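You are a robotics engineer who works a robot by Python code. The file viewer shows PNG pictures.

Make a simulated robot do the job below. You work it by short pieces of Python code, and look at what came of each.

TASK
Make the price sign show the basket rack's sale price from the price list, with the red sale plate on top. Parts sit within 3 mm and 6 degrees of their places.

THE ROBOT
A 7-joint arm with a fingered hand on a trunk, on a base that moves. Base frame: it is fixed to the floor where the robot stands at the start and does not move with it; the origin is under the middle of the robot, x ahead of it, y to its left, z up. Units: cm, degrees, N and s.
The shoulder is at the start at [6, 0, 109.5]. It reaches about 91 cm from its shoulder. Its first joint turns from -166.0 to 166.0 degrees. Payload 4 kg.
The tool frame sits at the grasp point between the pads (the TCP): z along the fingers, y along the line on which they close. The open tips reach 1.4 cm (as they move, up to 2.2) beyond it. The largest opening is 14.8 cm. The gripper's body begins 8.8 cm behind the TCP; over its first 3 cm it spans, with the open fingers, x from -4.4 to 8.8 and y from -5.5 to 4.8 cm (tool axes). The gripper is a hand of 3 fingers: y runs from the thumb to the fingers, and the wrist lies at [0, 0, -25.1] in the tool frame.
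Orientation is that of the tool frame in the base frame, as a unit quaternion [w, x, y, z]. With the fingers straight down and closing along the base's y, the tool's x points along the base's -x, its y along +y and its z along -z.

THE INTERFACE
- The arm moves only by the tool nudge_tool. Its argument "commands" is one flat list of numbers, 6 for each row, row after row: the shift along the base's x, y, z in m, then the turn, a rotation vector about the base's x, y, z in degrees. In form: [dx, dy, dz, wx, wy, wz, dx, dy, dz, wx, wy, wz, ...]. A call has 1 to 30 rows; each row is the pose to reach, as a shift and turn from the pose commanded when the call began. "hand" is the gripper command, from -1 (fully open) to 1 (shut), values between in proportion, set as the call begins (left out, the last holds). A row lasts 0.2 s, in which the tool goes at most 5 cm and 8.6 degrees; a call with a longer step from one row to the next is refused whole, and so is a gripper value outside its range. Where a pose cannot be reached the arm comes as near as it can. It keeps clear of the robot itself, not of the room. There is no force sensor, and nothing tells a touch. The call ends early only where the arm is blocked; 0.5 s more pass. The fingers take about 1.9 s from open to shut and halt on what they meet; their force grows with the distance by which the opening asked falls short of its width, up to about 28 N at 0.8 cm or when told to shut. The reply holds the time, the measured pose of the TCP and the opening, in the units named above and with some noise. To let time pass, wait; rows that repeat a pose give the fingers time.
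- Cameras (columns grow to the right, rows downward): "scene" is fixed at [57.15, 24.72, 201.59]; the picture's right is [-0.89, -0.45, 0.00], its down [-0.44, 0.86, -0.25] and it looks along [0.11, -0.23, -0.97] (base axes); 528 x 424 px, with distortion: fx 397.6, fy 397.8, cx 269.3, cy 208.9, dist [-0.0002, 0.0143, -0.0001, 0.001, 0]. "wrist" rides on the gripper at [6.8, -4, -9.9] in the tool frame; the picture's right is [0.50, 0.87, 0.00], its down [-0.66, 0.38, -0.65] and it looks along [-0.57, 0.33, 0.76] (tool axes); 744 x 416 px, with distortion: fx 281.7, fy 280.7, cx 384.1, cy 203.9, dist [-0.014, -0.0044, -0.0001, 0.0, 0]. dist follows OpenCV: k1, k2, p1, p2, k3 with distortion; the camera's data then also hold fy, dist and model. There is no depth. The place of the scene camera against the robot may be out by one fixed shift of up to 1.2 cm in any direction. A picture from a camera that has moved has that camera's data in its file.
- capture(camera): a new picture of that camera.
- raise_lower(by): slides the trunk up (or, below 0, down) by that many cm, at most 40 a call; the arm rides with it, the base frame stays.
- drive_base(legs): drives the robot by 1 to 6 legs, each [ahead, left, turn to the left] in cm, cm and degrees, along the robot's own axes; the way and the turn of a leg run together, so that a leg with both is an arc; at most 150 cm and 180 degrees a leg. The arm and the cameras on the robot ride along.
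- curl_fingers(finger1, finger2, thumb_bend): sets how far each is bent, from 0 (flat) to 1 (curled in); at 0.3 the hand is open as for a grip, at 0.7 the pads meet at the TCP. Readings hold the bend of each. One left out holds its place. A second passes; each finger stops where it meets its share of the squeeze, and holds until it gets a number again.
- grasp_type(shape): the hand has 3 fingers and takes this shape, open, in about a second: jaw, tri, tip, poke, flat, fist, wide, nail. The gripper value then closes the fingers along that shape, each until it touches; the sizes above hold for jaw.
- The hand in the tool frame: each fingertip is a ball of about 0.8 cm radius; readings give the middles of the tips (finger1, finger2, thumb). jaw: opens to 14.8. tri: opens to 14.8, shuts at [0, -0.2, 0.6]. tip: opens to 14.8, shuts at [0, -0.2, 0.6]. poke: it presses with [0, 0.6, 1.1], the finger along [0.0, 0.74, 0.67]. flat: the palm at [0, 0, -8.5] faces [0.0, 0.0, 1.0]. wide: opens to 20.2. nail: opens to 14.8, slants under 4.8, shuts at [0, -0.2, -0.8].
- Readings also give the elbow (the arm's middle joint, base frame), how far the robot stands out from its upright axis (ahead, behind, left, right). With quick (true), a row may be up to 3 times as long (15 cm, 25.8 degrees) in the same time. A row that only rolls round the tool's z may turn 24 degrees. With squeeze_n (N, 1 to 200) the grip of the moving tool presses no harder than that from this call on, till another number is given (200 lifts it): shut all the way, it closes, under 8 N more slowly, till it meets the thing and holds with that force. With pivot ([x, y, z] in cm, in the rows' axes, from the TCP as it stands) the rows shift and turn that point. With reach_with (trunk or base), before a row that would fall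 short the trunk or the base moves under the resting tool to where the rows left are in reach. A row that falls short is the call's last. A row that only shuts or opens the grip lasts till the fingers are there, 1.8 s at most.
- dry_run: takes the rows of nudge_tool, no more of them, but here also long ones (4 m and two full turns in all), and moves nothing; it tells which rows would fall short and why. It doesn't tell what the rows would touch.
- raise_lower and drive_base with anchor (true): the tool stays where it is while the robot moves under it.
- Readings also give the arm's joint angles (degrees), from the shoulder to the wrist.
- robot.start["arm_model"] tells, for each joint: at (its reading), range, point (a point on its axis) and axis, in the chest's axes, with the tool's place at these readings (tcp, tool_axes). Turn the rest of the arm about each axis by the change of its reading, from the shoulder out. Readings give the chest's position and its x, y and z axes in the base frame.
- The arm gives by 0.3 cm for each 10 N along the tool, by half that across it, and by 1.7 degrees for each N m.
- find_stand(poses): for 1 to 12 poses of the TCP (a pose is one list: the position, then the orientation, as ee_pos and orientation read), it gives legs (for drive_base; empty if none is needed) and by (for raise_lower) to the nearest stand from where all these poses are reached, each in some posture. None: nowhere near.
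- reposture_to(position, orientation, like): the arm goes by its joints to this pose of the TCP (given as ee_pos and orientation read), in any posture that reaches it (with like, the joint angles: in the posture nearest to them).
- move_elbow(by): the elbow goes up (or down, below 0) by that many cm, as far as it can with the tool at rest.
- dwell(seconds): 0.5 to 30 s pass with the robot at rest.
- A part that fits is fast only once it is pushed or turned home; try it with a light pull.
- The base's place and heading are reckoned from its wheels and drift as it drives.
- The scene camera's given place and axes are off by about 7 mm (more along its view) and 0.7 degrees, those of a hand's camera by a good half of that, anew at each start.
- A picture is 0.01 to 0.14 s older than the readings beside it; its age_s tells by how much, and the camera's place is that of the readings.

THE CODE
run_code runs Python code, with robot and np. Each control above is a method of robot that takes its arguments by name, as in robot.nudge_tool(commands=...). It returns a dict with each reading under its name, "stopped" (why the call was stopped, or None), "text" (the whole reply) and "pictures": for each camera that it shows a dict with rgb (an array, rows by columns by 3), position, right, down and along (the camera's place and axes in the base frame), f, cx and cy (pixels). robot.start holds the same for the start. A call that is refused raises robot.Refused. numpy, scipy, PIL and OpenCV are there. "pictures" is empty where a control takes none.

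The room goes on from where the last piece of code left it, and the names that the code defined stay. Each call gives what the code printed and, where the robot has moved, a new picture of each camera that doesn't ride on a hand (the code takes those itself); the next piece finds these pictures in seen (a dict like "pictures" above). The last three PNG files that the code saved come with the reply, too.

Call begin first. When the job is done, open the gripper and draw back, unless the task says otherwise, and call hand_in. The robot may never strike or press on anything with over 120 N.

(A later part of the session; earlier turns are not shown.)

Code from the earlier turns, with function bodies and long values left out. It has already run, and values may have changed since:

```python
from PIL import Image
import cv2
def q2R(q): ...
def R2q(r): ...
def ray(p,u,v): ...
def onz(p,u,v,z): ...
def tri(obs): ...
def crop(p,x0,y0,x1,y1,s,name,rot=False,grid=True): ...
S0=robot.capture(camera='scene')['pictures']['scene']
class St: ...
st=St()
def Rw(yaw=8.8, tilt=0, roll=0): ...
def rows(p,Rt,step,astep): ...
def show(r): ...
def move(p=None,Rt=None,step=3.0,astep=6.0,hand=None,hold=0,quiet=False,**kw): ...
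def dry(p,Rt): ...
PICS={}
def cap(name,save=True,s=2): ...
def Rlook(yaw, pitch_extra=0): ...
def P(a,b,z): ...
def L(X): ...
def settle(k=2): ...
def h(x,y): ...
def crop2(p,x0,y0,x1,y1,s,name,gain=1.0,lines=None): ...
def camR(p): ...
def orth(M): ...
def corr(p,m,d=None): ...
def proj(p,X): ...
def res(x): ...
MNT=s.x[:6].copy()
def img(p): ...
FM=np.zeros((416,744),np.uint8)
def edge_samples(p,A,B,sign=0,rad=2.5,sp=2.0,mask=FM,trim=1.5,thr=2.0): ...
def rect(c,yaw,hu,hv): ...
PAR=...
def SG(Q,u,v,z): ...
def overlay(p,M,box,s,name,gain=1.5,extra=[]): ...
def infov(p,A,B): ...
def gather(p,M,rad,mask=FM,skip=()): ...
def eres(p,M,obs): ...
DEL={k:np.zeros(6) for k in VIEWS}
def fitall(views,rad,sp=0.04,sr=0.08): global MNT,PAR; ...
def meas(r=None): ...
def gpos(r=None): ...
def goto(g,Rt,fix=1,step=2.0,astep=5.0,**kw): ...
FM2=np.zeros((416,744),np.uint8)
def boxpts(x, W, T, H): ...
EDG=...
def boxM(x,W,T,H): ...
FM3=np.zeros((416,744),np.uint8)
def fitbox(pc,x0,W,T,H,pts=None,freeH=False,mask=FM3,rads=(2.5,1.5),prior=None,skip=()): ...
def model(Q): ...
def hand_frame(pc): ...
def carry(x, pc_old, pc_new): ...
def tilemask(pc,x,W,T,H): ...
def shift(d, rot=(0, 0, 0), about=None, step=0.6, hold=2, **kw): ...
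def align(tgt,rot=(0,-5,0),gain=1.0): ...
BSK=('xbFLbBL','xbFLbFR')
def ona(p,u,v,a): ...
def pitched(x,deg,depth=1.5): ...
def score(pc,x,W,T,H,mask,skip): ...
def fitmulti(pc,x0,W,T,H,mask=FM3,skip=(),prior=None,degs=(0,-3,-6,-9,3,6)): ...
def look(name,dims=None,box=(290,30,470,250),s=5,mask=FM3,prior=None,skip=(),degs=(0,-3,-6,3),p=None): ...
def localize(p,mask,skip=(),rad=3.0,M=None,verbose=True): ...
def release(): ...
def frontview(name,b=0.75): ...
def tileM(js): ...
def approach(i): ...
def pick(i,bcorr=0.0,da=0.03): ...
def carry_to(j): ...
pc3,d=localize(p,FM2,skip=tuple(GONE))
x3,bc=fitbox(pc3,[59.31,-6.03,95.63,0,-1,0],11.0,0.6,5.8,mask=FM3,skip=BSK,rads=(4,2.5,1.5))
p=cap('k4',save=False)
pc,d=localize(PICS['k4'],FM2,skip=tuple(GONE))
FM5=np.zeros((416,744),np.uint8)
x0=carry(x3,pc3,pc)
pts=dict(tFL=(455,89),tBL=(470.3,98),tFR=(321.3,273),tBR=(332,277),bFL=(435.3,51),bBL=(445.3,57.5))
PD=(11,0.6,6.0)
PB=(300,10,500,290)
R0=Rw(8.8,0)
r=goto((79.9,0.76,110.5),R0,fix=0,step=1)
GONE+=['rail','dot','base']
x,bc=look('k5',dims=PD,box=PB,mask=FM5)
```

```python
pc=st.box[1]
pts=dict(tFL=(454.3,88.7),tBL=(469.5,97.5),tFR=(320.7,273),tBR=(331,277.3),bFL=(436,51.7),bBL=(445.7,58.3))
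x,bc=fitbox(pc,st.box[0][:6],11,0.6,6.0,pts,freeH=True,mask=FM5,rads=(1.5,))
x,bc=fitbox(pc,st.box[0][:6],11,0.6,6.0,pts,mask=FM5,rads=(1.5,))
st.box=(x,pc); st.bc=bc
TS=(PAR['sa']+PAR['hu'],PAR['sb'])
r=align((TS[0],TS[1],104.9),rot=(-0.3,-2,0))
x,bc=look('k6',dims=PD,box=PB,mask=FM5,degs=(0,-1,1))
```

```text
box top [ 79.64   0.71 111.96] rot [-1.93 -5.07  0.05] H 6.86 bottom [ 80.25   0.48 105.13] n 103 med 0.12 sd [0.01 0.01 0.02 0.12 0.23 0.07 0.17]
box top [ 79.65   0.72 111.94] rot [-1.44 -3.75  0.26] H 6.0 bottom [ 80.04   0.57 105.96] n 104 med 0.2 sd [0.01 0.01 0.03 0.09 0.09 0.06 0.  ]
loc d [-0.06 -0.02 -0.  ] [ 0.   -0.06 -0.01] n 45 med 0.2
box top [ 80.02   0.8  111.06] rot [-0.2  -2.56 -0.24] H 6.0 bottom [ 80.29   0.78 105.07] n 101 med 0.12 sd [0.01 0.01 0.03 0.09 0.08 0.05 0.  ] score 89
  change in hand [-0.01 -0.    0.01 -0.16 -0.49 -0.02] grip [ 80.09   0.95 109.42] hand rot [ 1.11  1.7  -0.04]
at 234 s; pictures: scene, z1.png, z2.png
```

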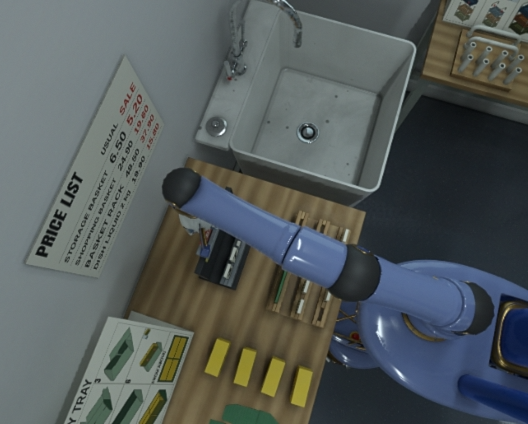

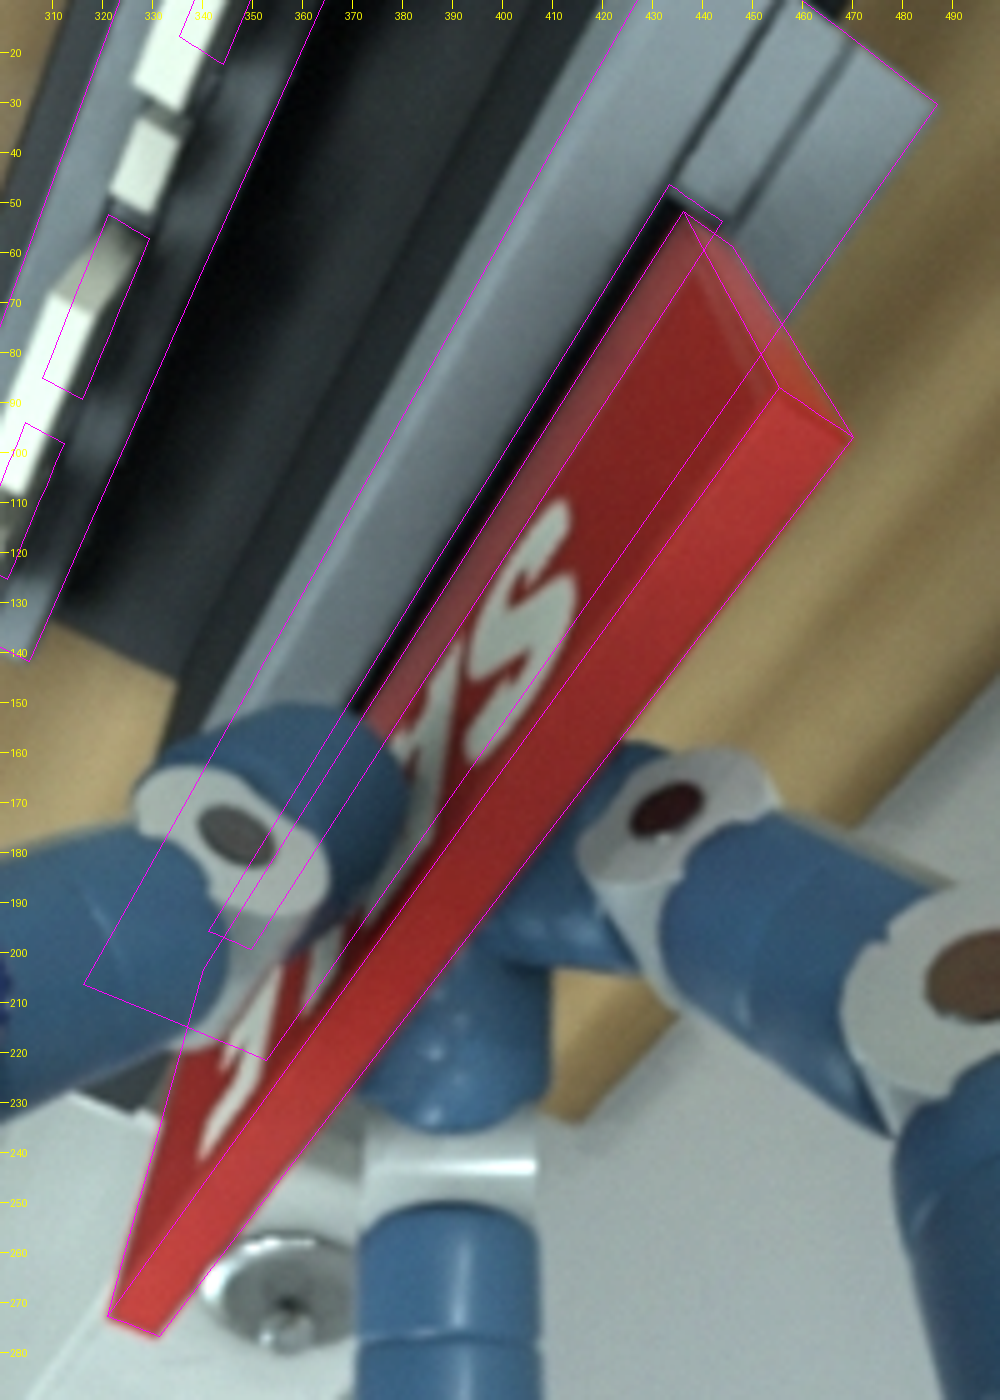

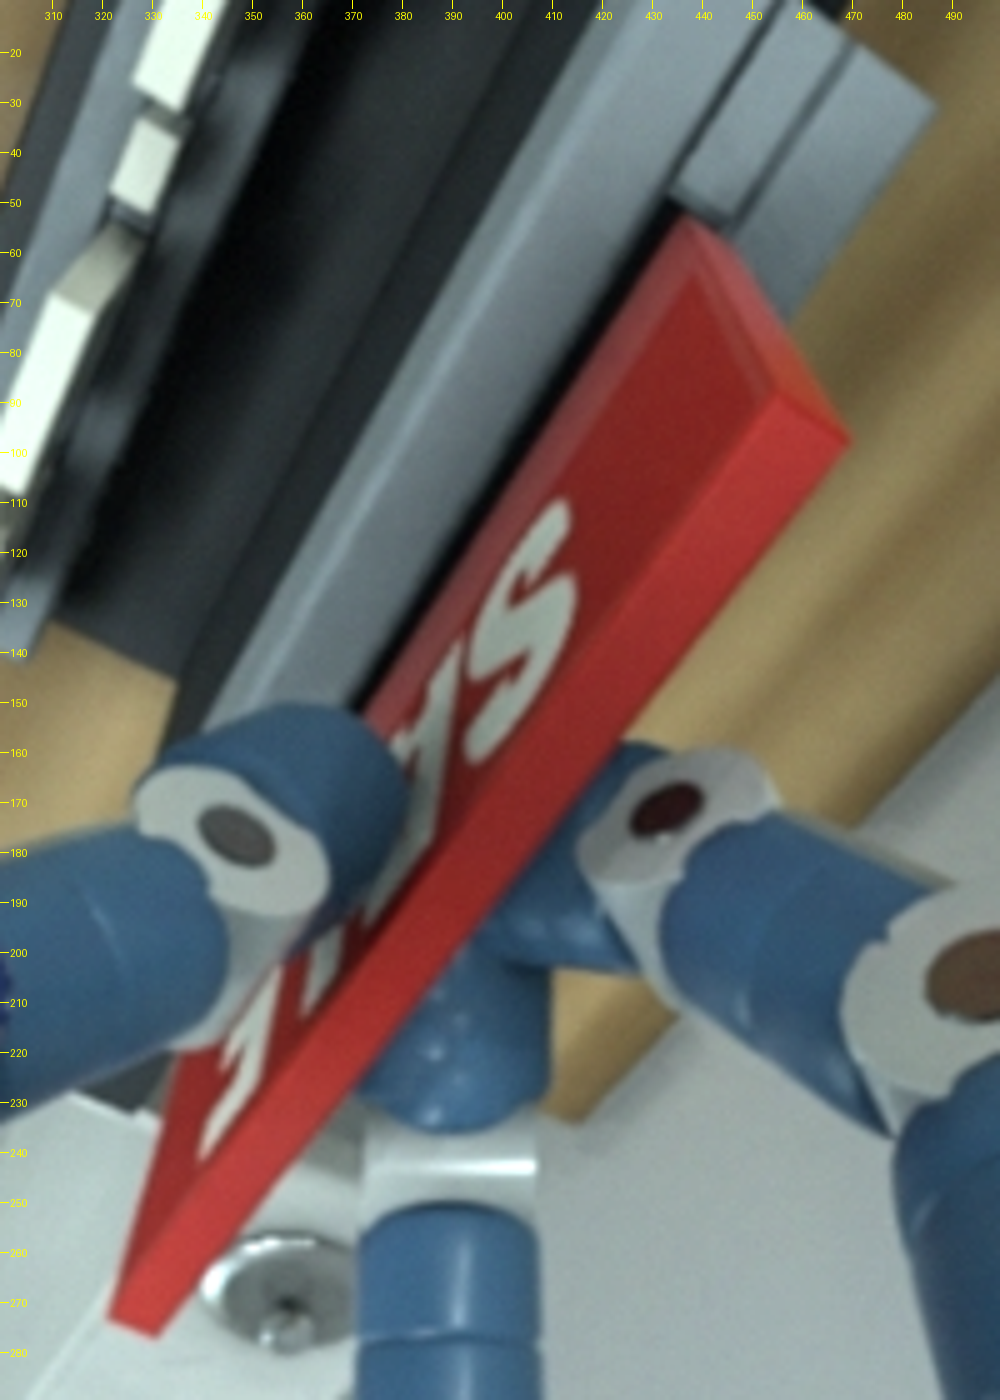

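```python
cb=corr(PICS['b1'],MNT,DEL['b1'])
print('row1',ona(cb,430,75.3,46.34-0.46),'row2',ona(cb,425,149.8,52.82-0.46),'row3',ona(cb,393,211.8,59.31-0.36))
print('front edges',ona(cb,430,61.5,46.34-0.46-1.2),ona(cb,425,138.7,52.82-0.46-1.2),ona(cb,393,202.5,59.31-0.36-1.2))
r=shift((-0.03,0,-0.45),(0,0,0.15),st.bc,step=0.2)
x,bc=look('k7',dims=PD,box=(400,20,490,110),s=12,mask=FM5,degs=(0,))
```

```text
row1 [45.88  3.95 87.02] row2 [52.36  3.89 89.13] row3 [58.95  0.8  91.14]
front edges [44.68  3.8  87.18] [51.16  3.78 89.07] [57.75  0.78 90.96]
loc d [ 0.01  0.   -0.04] [ 0.02 -0.09  0.01] n 44 med 0.18
box top [ 80.08   0.8  110.6 ] rot [-0.18 -2.8  -0.19] H 6.0 bottom [ 80.37   0.78 104.61] n 102 med 0.13 sd [0.01 0.01 0.03 0.09 0.08 0.05 0.  ] score 88
  change in hand [-0.    0.    0.01 -0.02 -0.05  0.01] grip [ 80.09   0.9  109.09] hand rot [ 1.11  1.7  -0.04]
at 235 s; pictures: scene, z1.png, z2.png
```

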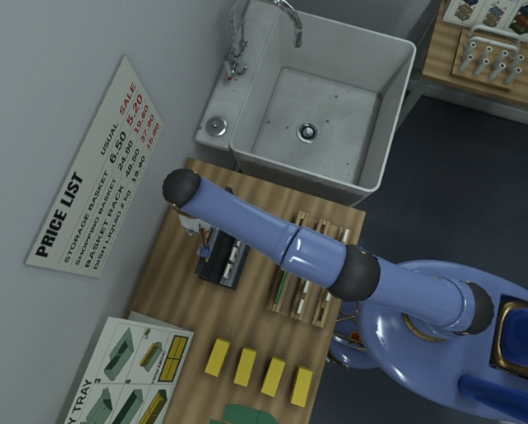

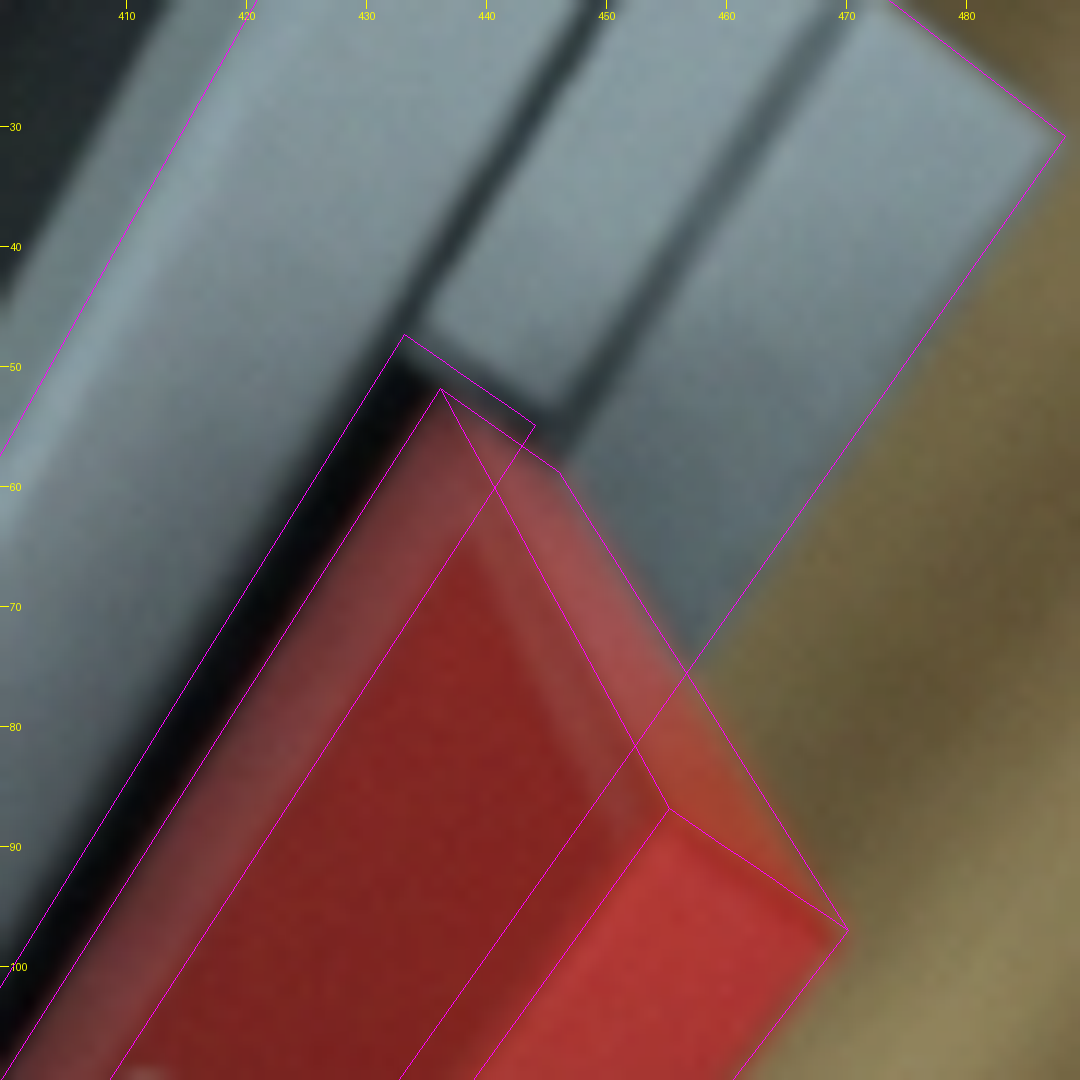

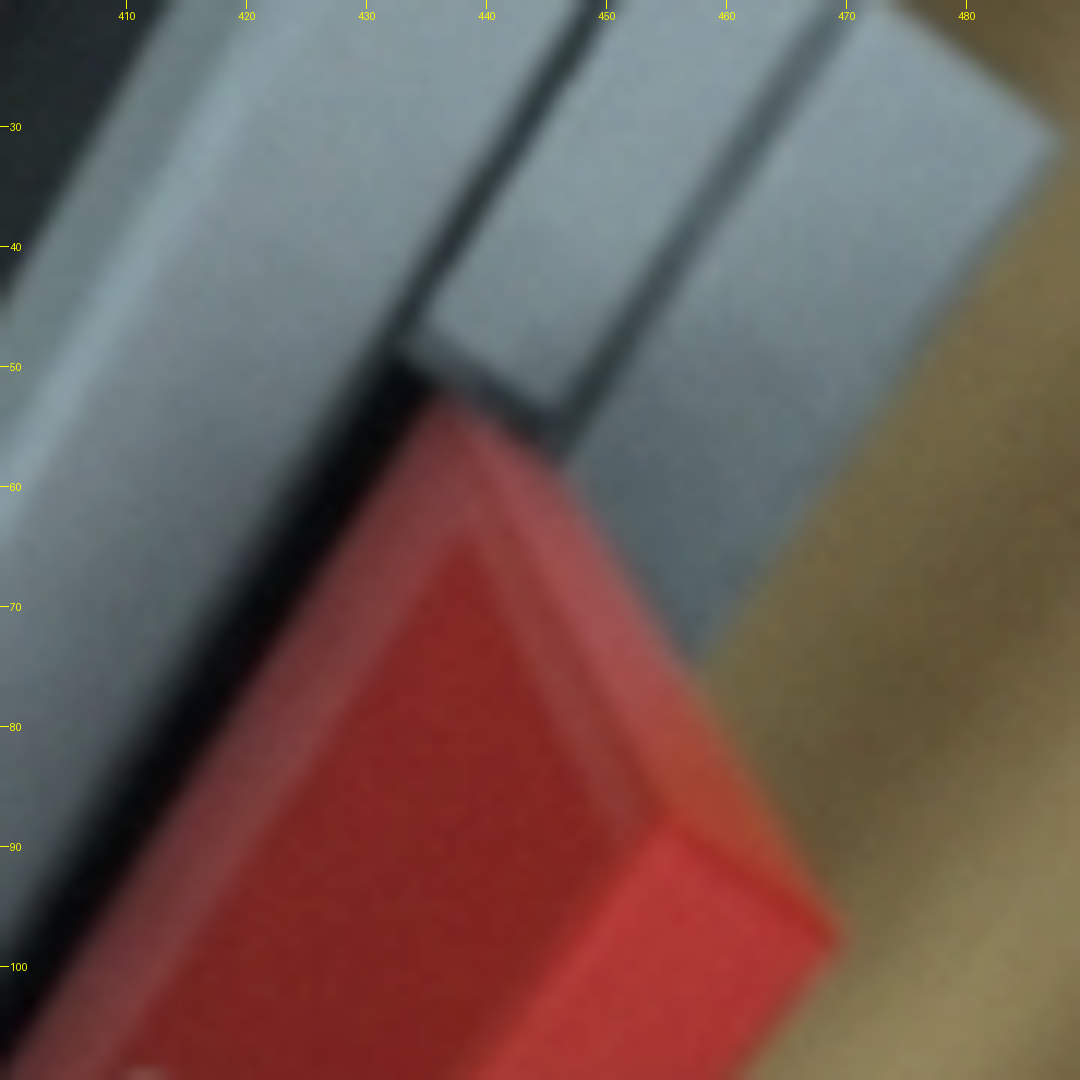

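```python
r=shift((-0.07,0,-0.35),step=0.2)
x,bc=look('k8',dims=PD,box=(340,20,490,170),s=7,mask=FM5,degs=(0,))
```

```text
loc d [ 0.06 -0.12 -0.03] [-0.05 -0.13 -0.02] n 44 med 0.17
box top [ 80.06   0.76 110.17] rot [-0.08 -2.86 -0.06] H 6.0 bottom [ 80.36   0.75 104.18] n 103 med 0.12 sd [0.01 0.   0.02 0.08 0.07 0.05 0.  ] score 91
  change in hand [-0.   -0.    0.01  0.13 -0.06  0.1 ] grip [ 80.14   0.91 108.59] hand rot [ 1.11  1.7  -0.04]
at 236 s; pictures: scene, z1.png, z2.png
```

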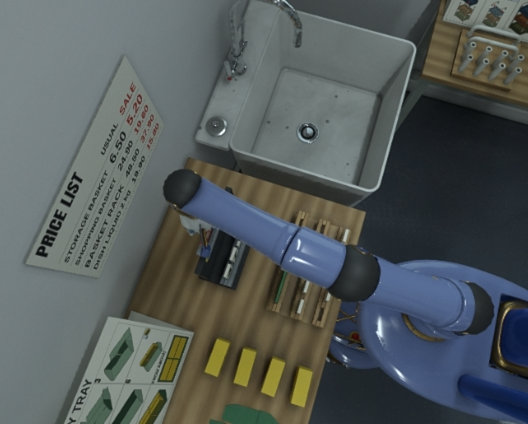

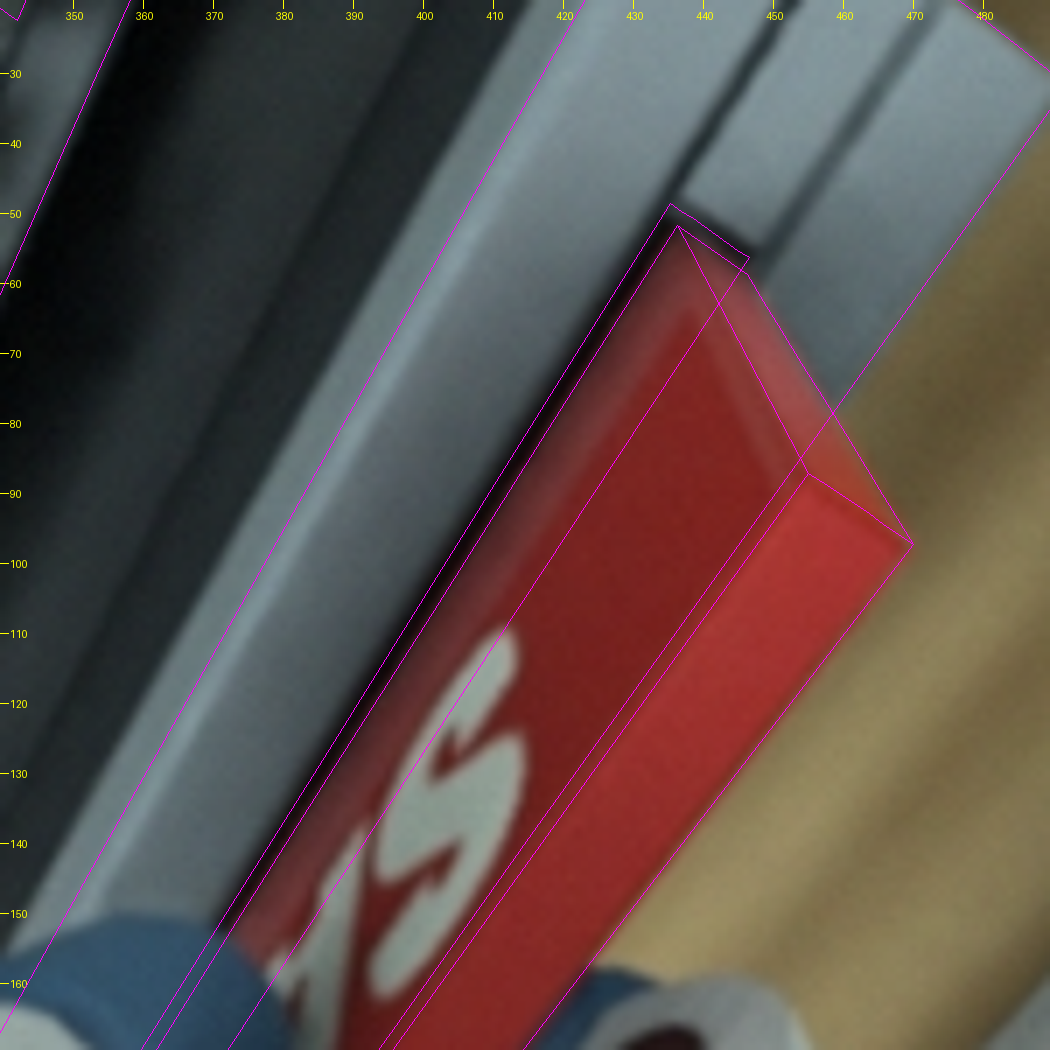

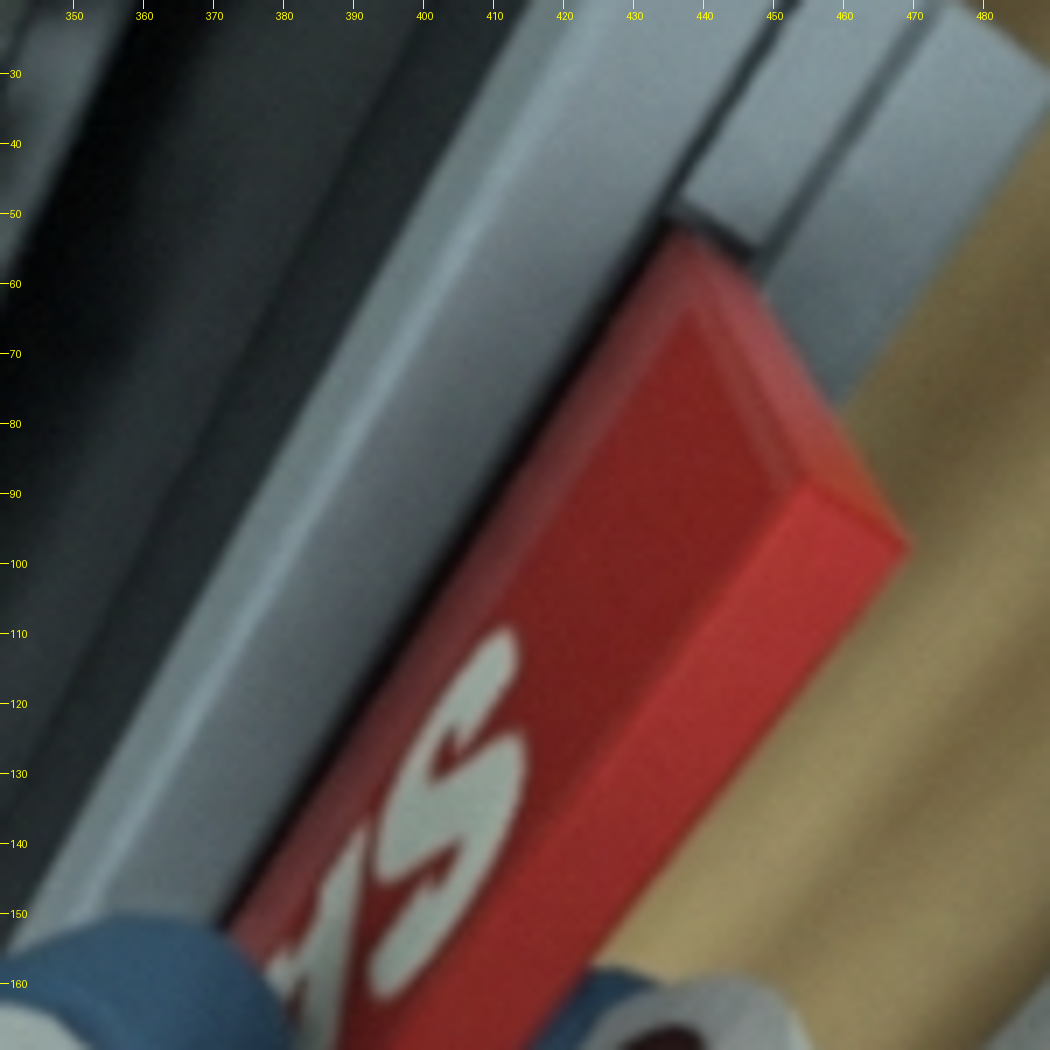

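```python
r=shift((-0.03,0.02,-0.6),step=0.15); show(r)
x,bc=look('k9',dims=PD,box=PB,s=4,mask=FM5,degs=(0,),skip=BSK)
```

```text
pos [ 79.42  13.1  108.63] err [ 0.24 -0.17  0.06] rerr [ 0.11 -0.12 -0.14] open 0.38 stop None t 237.4
loc d [-0.   -0.07 -0.01] [-0.03 -0.05 -0.01] n 40 med 0.15
box top [ 79.93   0.77 109.56] rot [-0.56 -4.52 -0.1 ] H 6.0 bottom [ 80.4    0.71 103.58] n 80 med 0.08 sd [0.01 0.01 0.02 0.17 0.34 0.09 0.  ] score 68
  change in hand [-0.01 -0.01 -0.03 -0.47 -1.62 -0.1 ] grip [ 80.07   0.81 108.04] hand rot [ 1.11  1.7  -0.04]
at 237 s; pictures: scene, z1.png, z2.png
```

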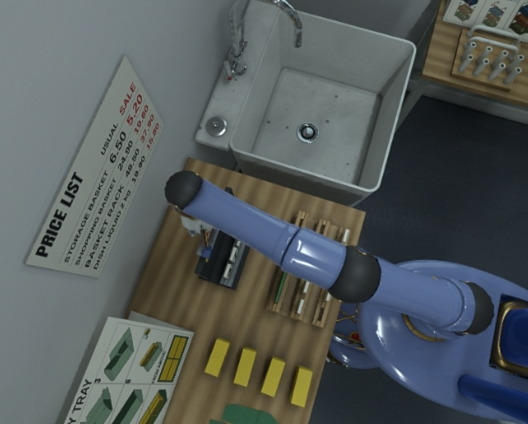

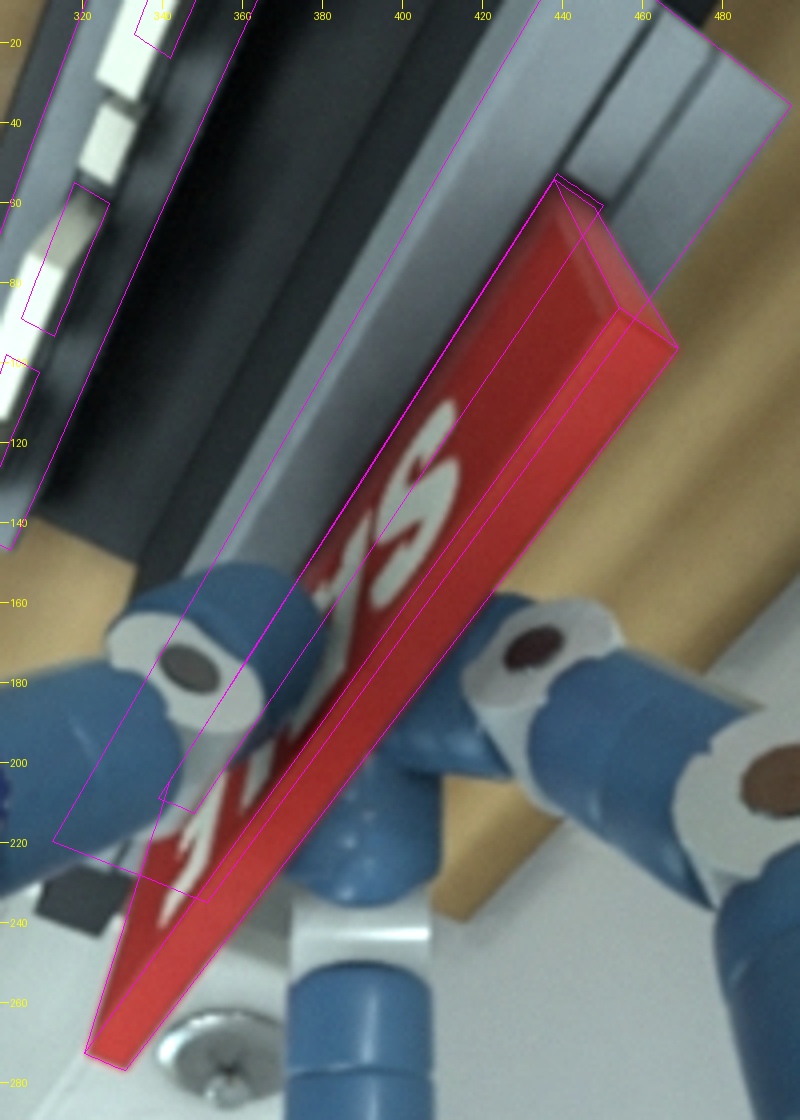

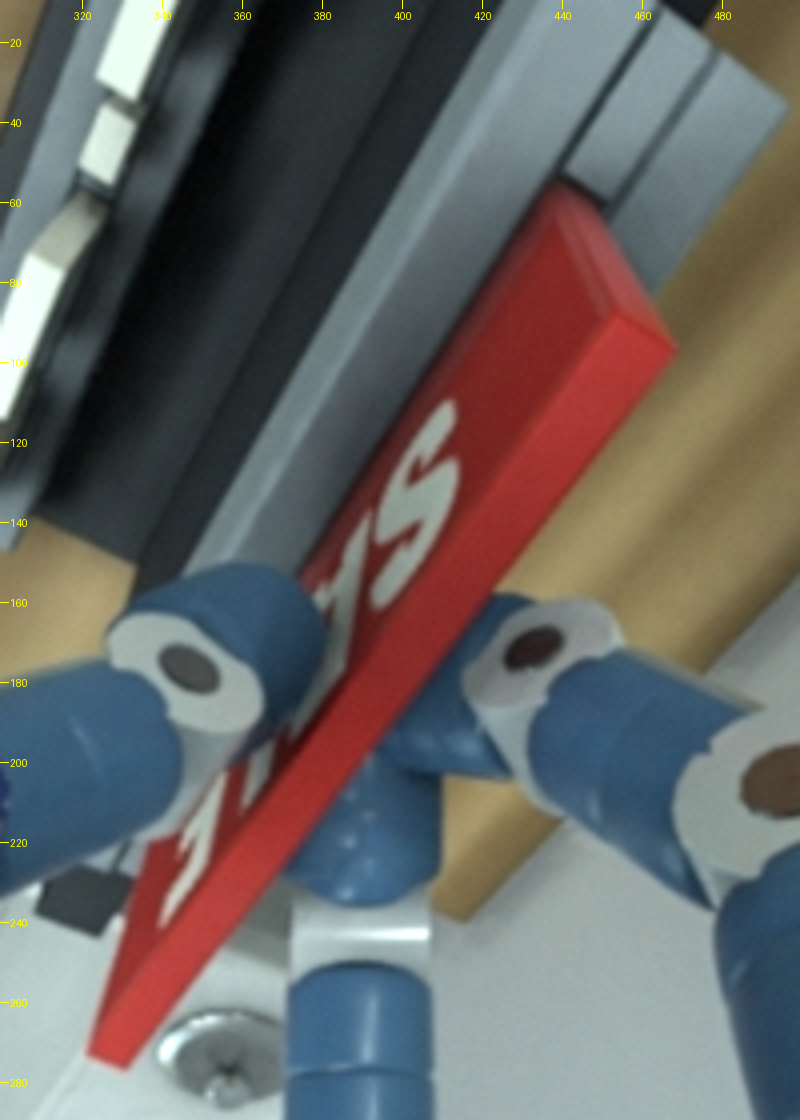

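```python
r=shift((0.22,0.03,-0.6),step=0.15); show(r)
x,bc=look('k10',dims=PD,box=PB,s=4,mask=FM5,degs=(0,3),skip=BSK)
r=shift((0.03,0.0,-0.72),step=0.15); show(r)
x,bc=look('k11',dims=PD,box=PB,s=4,mask=FM5,degs=(0,3),skip=BSK)
```

```text
pos [ 79.55  13.25 107.85] err [ 0.16 -0.08 -0.12] rerr [ 0.11 -0.12 -0.14] open 0.34 stop None t 238.9
loc d [-0.02 -0.02 -0.04] [-0.01 -0.05  0.06] n 39 med 0.15
box top [ 80.18   0.79 108.91] rot [-0.54 -2.42 -0.15] H 6.0 bottom [ 80.44   0.73 102.91] n 82 med 0.09 sd [0.01 0.01 0.02 0.16 0.29 0.09 0.  ] score 71
  change in hand [ 0.05 -0.    0.01  0.02  1.9   0.03] grip [ 80.22   0.94 107.26] hand rot [ 1.11  1.7  -0.04]
pos [ 79.63  13.19 107.56] err [ 0.21 -0.15  0.31] rerr [ 0.02 -0.04 -0.3 ] open 0.39 stop None t 240.4
loc d [ 0.04 -0.03 -0.06] [ 0.01 -0.08  0.07] n 40 med 0.14
box top [ 80.28   0.76 108.55] rot [-0.32 -1.58 -0.15] H 6.0 bottom [ 80.45   0.72 102.55] n 84 med 0.1 sd [0.01 0.01 0.02 0.16 0.29 0.09 0.  ] score 76
  change in hand [ 0.04 -0.01  0.06  0.18  0.95 -0.01] grip [ 80.29   0.86 106.97] hand rot [ 1.03  1.79 -0.2 ]
at 240 s; pictures: scene, z1.png, z2.png
```

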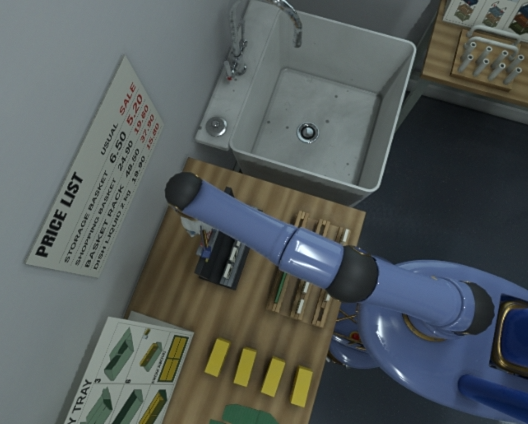

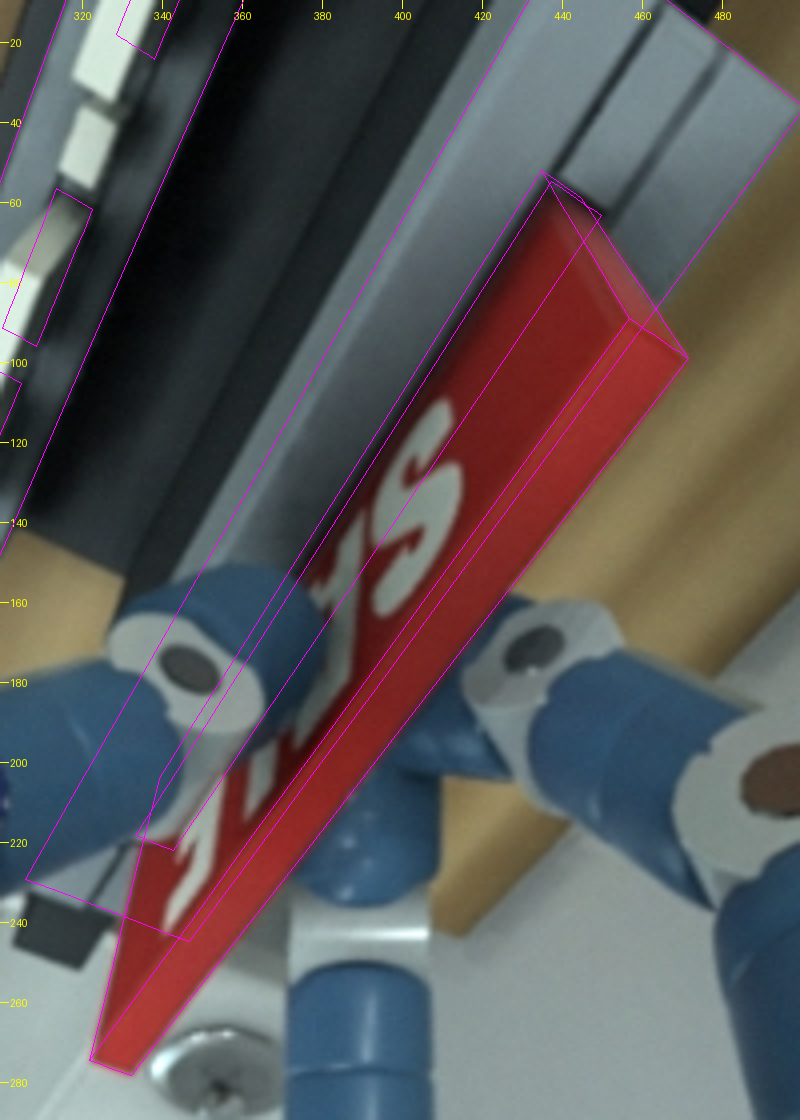

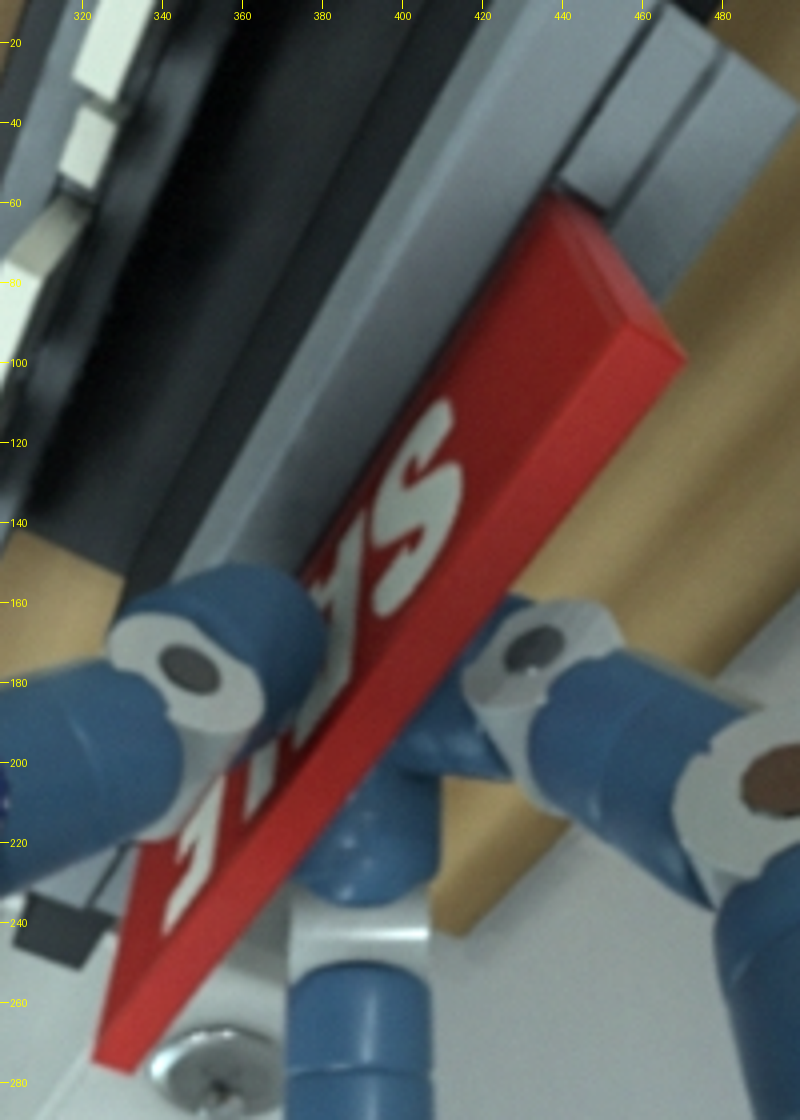

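```python
r=shift((0.0,0,0.27),step=0.15,hold=0)
r=move(hand=0.5,hold=3)
r=shift((-0.1,0,4.0),(-1,-1.8,0),gpos(),step=0.6); show(r)
r=goto((68,0.76,113),Rw(8.8,3),fix=0,step=1.5)
r=move(P(60,0.76,112),Rlook(8.8,15),hand=-1,hold=2)
GONE=[g for g in GONE if g not in ('rail','dot','base')]
V=[]
p=cap('v3',save=False); V.append(p)
r=move(P(62,-3,106),Rlook(8.8,30),hold=2); p=cap('v4',save=False); V.append(p)
crop(p,180,60,580,416,3,'z2.png',rot=True)
r=move(P(66,10,112),Rw(8.8+15,10),hold=2); p=cap('v5',save=False); V.append(p)
def finalM():
    M=tileM([0,1,2,3]); o=boxpts(np.r_[TS[0],TS[1],108.5,0,0,0],11,0.6,4.42)
    for a,b in EDG: M[f'P{a}{b}']=(o[a],o[b],0)
    return M
PCS=[localize(p,FM,skip=tuple(GONE)+('tslot',))[0] for p in V]
overlay(PCS[0],finalM(),(240,40,540,340),4,'z1.png',1.5)
overlay(PCS[2],finalM(),(220,40,600,340),4,'z3.png',1.5)
```

```text
pos [ 79.64  13.21 107.61] err [ 0.22 -0.13  0.09] rerr [ 0.28 -0.11 -0.15] open 3.66 stop None t 242.9
pos [ 79.46  13.3  111.53] err [ 0.15 -0.03 -0.  ] rerr [-0.01  0.12 -0.14] open 3.66 stop None t 244.8
grip [ 67.92   0.79 112.88] want [ 68.     0.76 113.  ] rerr [-0.25  0.22 -0.05] off [-0.29  0.12 -0.07] open 3.66 
pos [ 59.43   9.71 112.04] err [ 0.25 -0.22  0.04] rerr [-0.22 -0.41 -0.12] open 14.54 stop None t 249.8
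pos [ 62.02   6.46 105.97] err [ 0.29 -0.06 -0.03] rerr [-0.02  0.02  0.09] open 14.54 stop None t 250.9
pos [ 64.08  19.98 111.97] err [ 0.39  0.   -0.03] rerr [-0.19  0.1  -0.3 ] open 14.54 stop None t 253.3
loc d [-0.   -0.03 -0.  ] [-0.04 -0.08  0.1 ] n 211 med 0.19
loc d [-0.12  0.06  0.1 ] [ 0.09 -0.07  0.04] n 152 med 0.12
loc d [ 0.08 -0.04 -0.05] [-0.05 -0.03  0.  ] n 251 med 0.23
at 253 s; pictures: scene, z2.png, z1.png, z3.png
```

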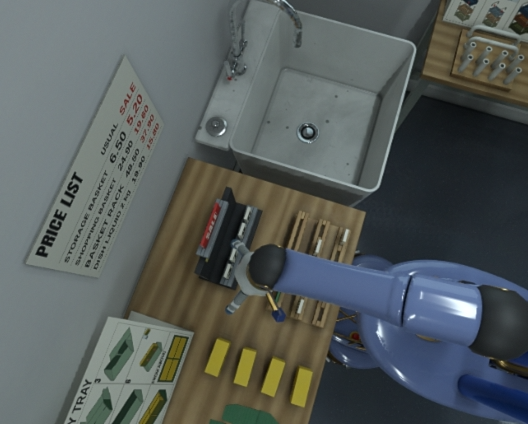

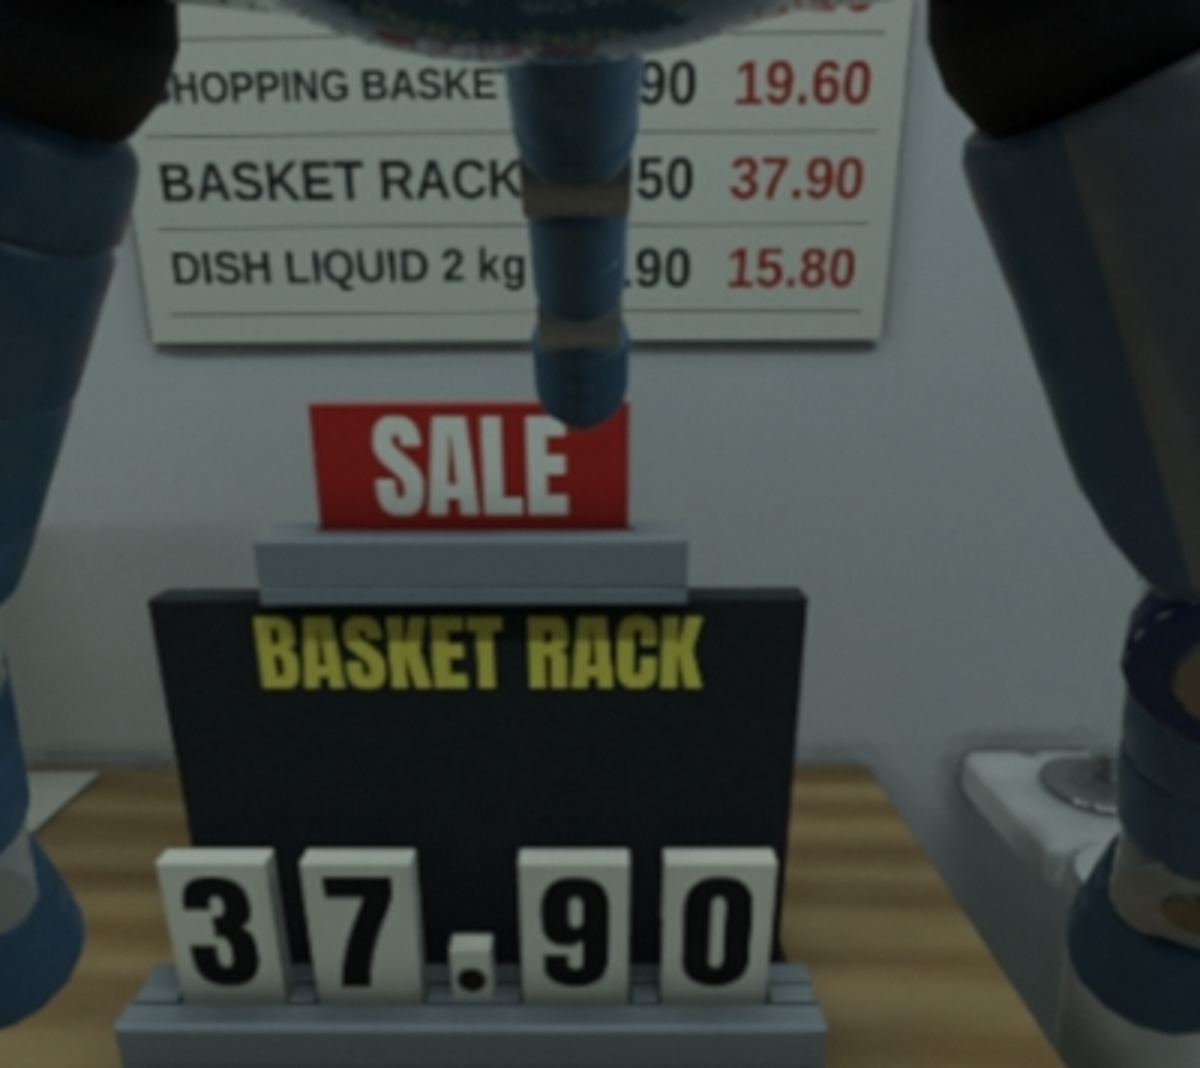

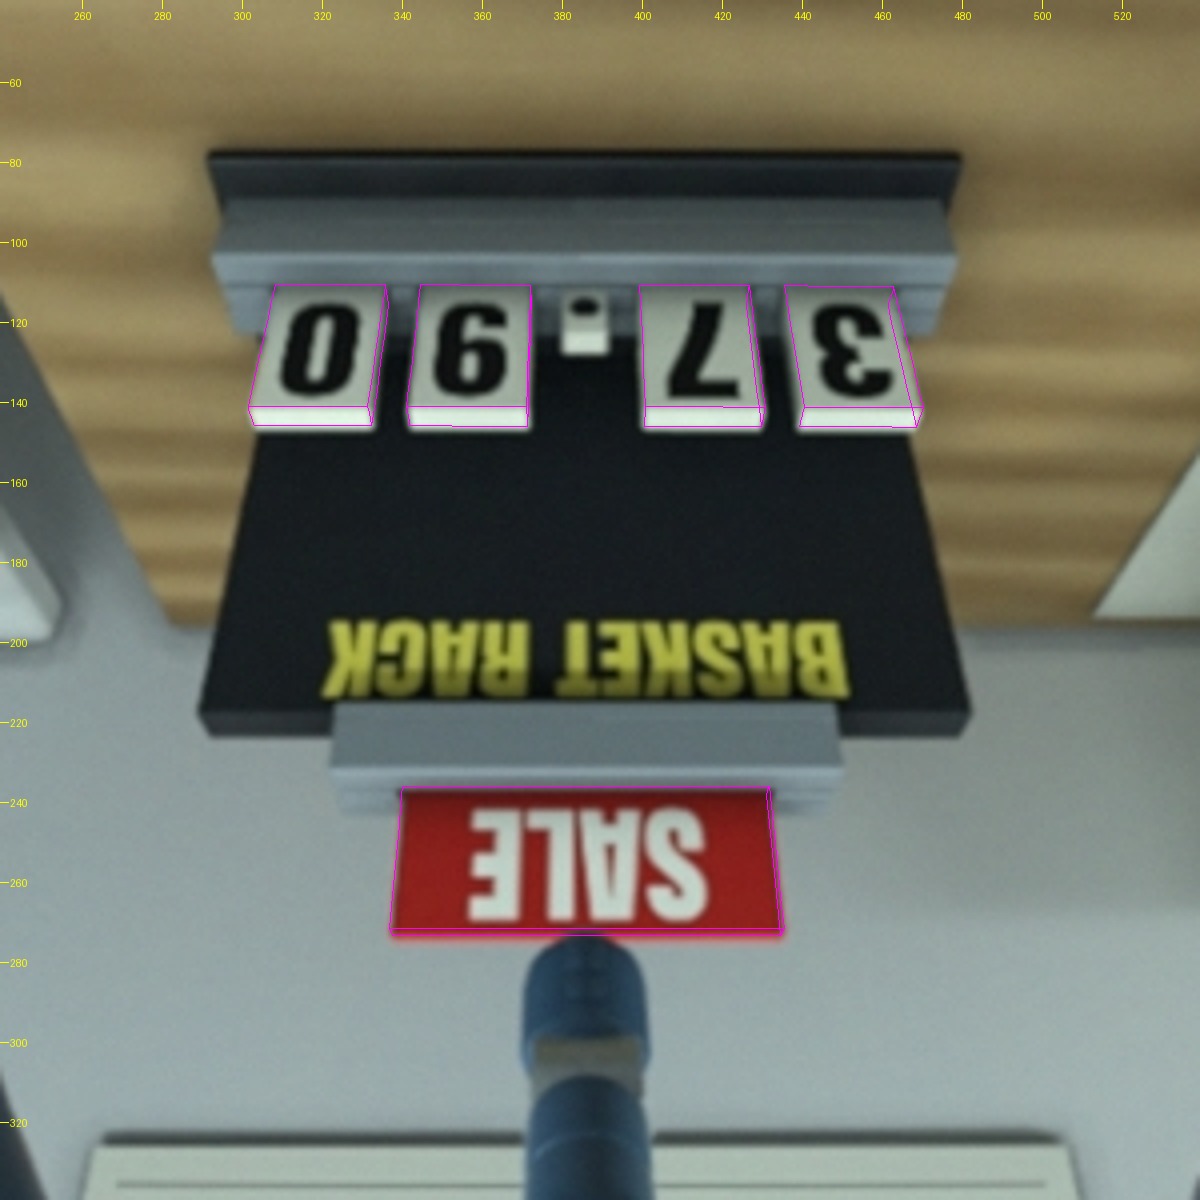

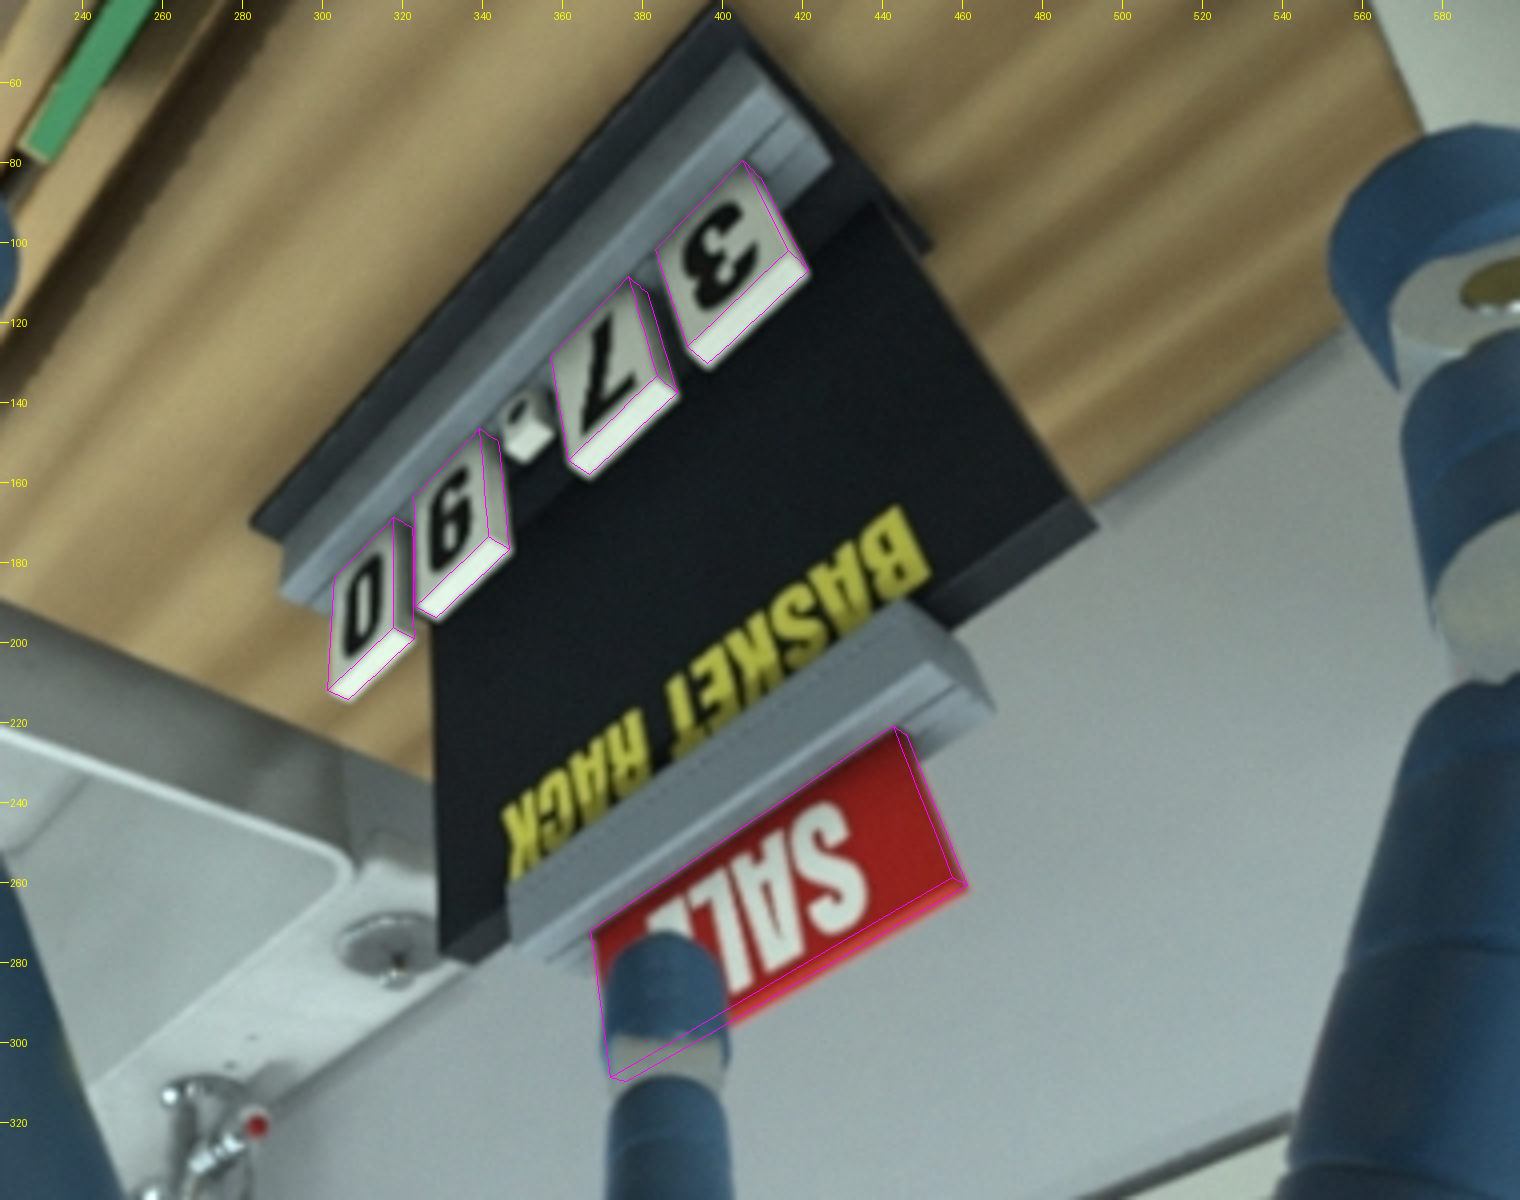

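```python
r=move(P(56,0,116),Rlook(8.8,0),hold=2)
r=move(P(50,0.7,116),Rlook(8.8,0),hold=2)
p=cap('v6',save=False); pc,d=localize(p,FM,skip=tuple(GONE)+('tslot',))
overlay(pc,{k:v for k,v in model(PAR).items() if infov(pc,v[0],v[1]) and not k.startswith(tuple(GONE)+('tslot',))},(200,0,580,340),4,'z1.png',1.4)
r=move(P(48,-22,124),Rw(8.8+20),hold=2)
r=robot.dwell(seconds=2); print(r['text'])
S=robot.capture(camera='scene')['pictures']['scene']
Image.fromarray(np.hstack([S0['rgb'],S['rgb']])).resize((1056*2,424*2),Image.BICUBIC).save('s.png')
```

```text
pos [ 55.44   8.56 116.09] err [ 0.1  -0.01  0.09] rerr [ 0.   -0.    0.22] open 14.54 stop None t 255.4
pos [ 49.49   8.48 116.03] err [0.19 0.14 0.03] rerr [-0.04 -0.23  0.11] open 14.54 stop None t 256.5
loc d [ 0.12  0.   -0.07] [ 0.08 -0.15 -0.02] n 315 med 0.18
pos [ 51.08 -14.31 124.02] err [0.28 0.09 0.02] rerr [-0.16 -0.04  0.27] open 14.54 stop None t 258.9
clock: 260.9
ee_pos: [51.06, -14.3, 124.03]
orientation: [0.001, 0.507, 0.862, -0.001]
opening: 14.54
shape: jaw
bend: [0.3, 0.3, 0.31]
fingertips: [[7.1, 4.06, 0.53], [-7.03, 4.02, 0.52], [0.04, -8.24, 0.53]]
joint angles: [-14.6, -0.1, -56.4, 96.8, -0.2, 83.1, -62.0]
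elbow: [23.9, 3.63, 149.51]
trunk travel left (down, up): [-59.0, 0.0]
robot x, y, heading: [14.55, 4.7, 8.9]
stands out: [40.5, 29.8, 32.2, 30.7]
chest position: [14.67, 4.53, 115.53]
chest axes: [[0.9883, 0.1528, 0.0], [-0.1528, 0.9883, 0.0], [0.0, 0.0, 1.0]]
at 261 s; pictures: scene, z1.png
```

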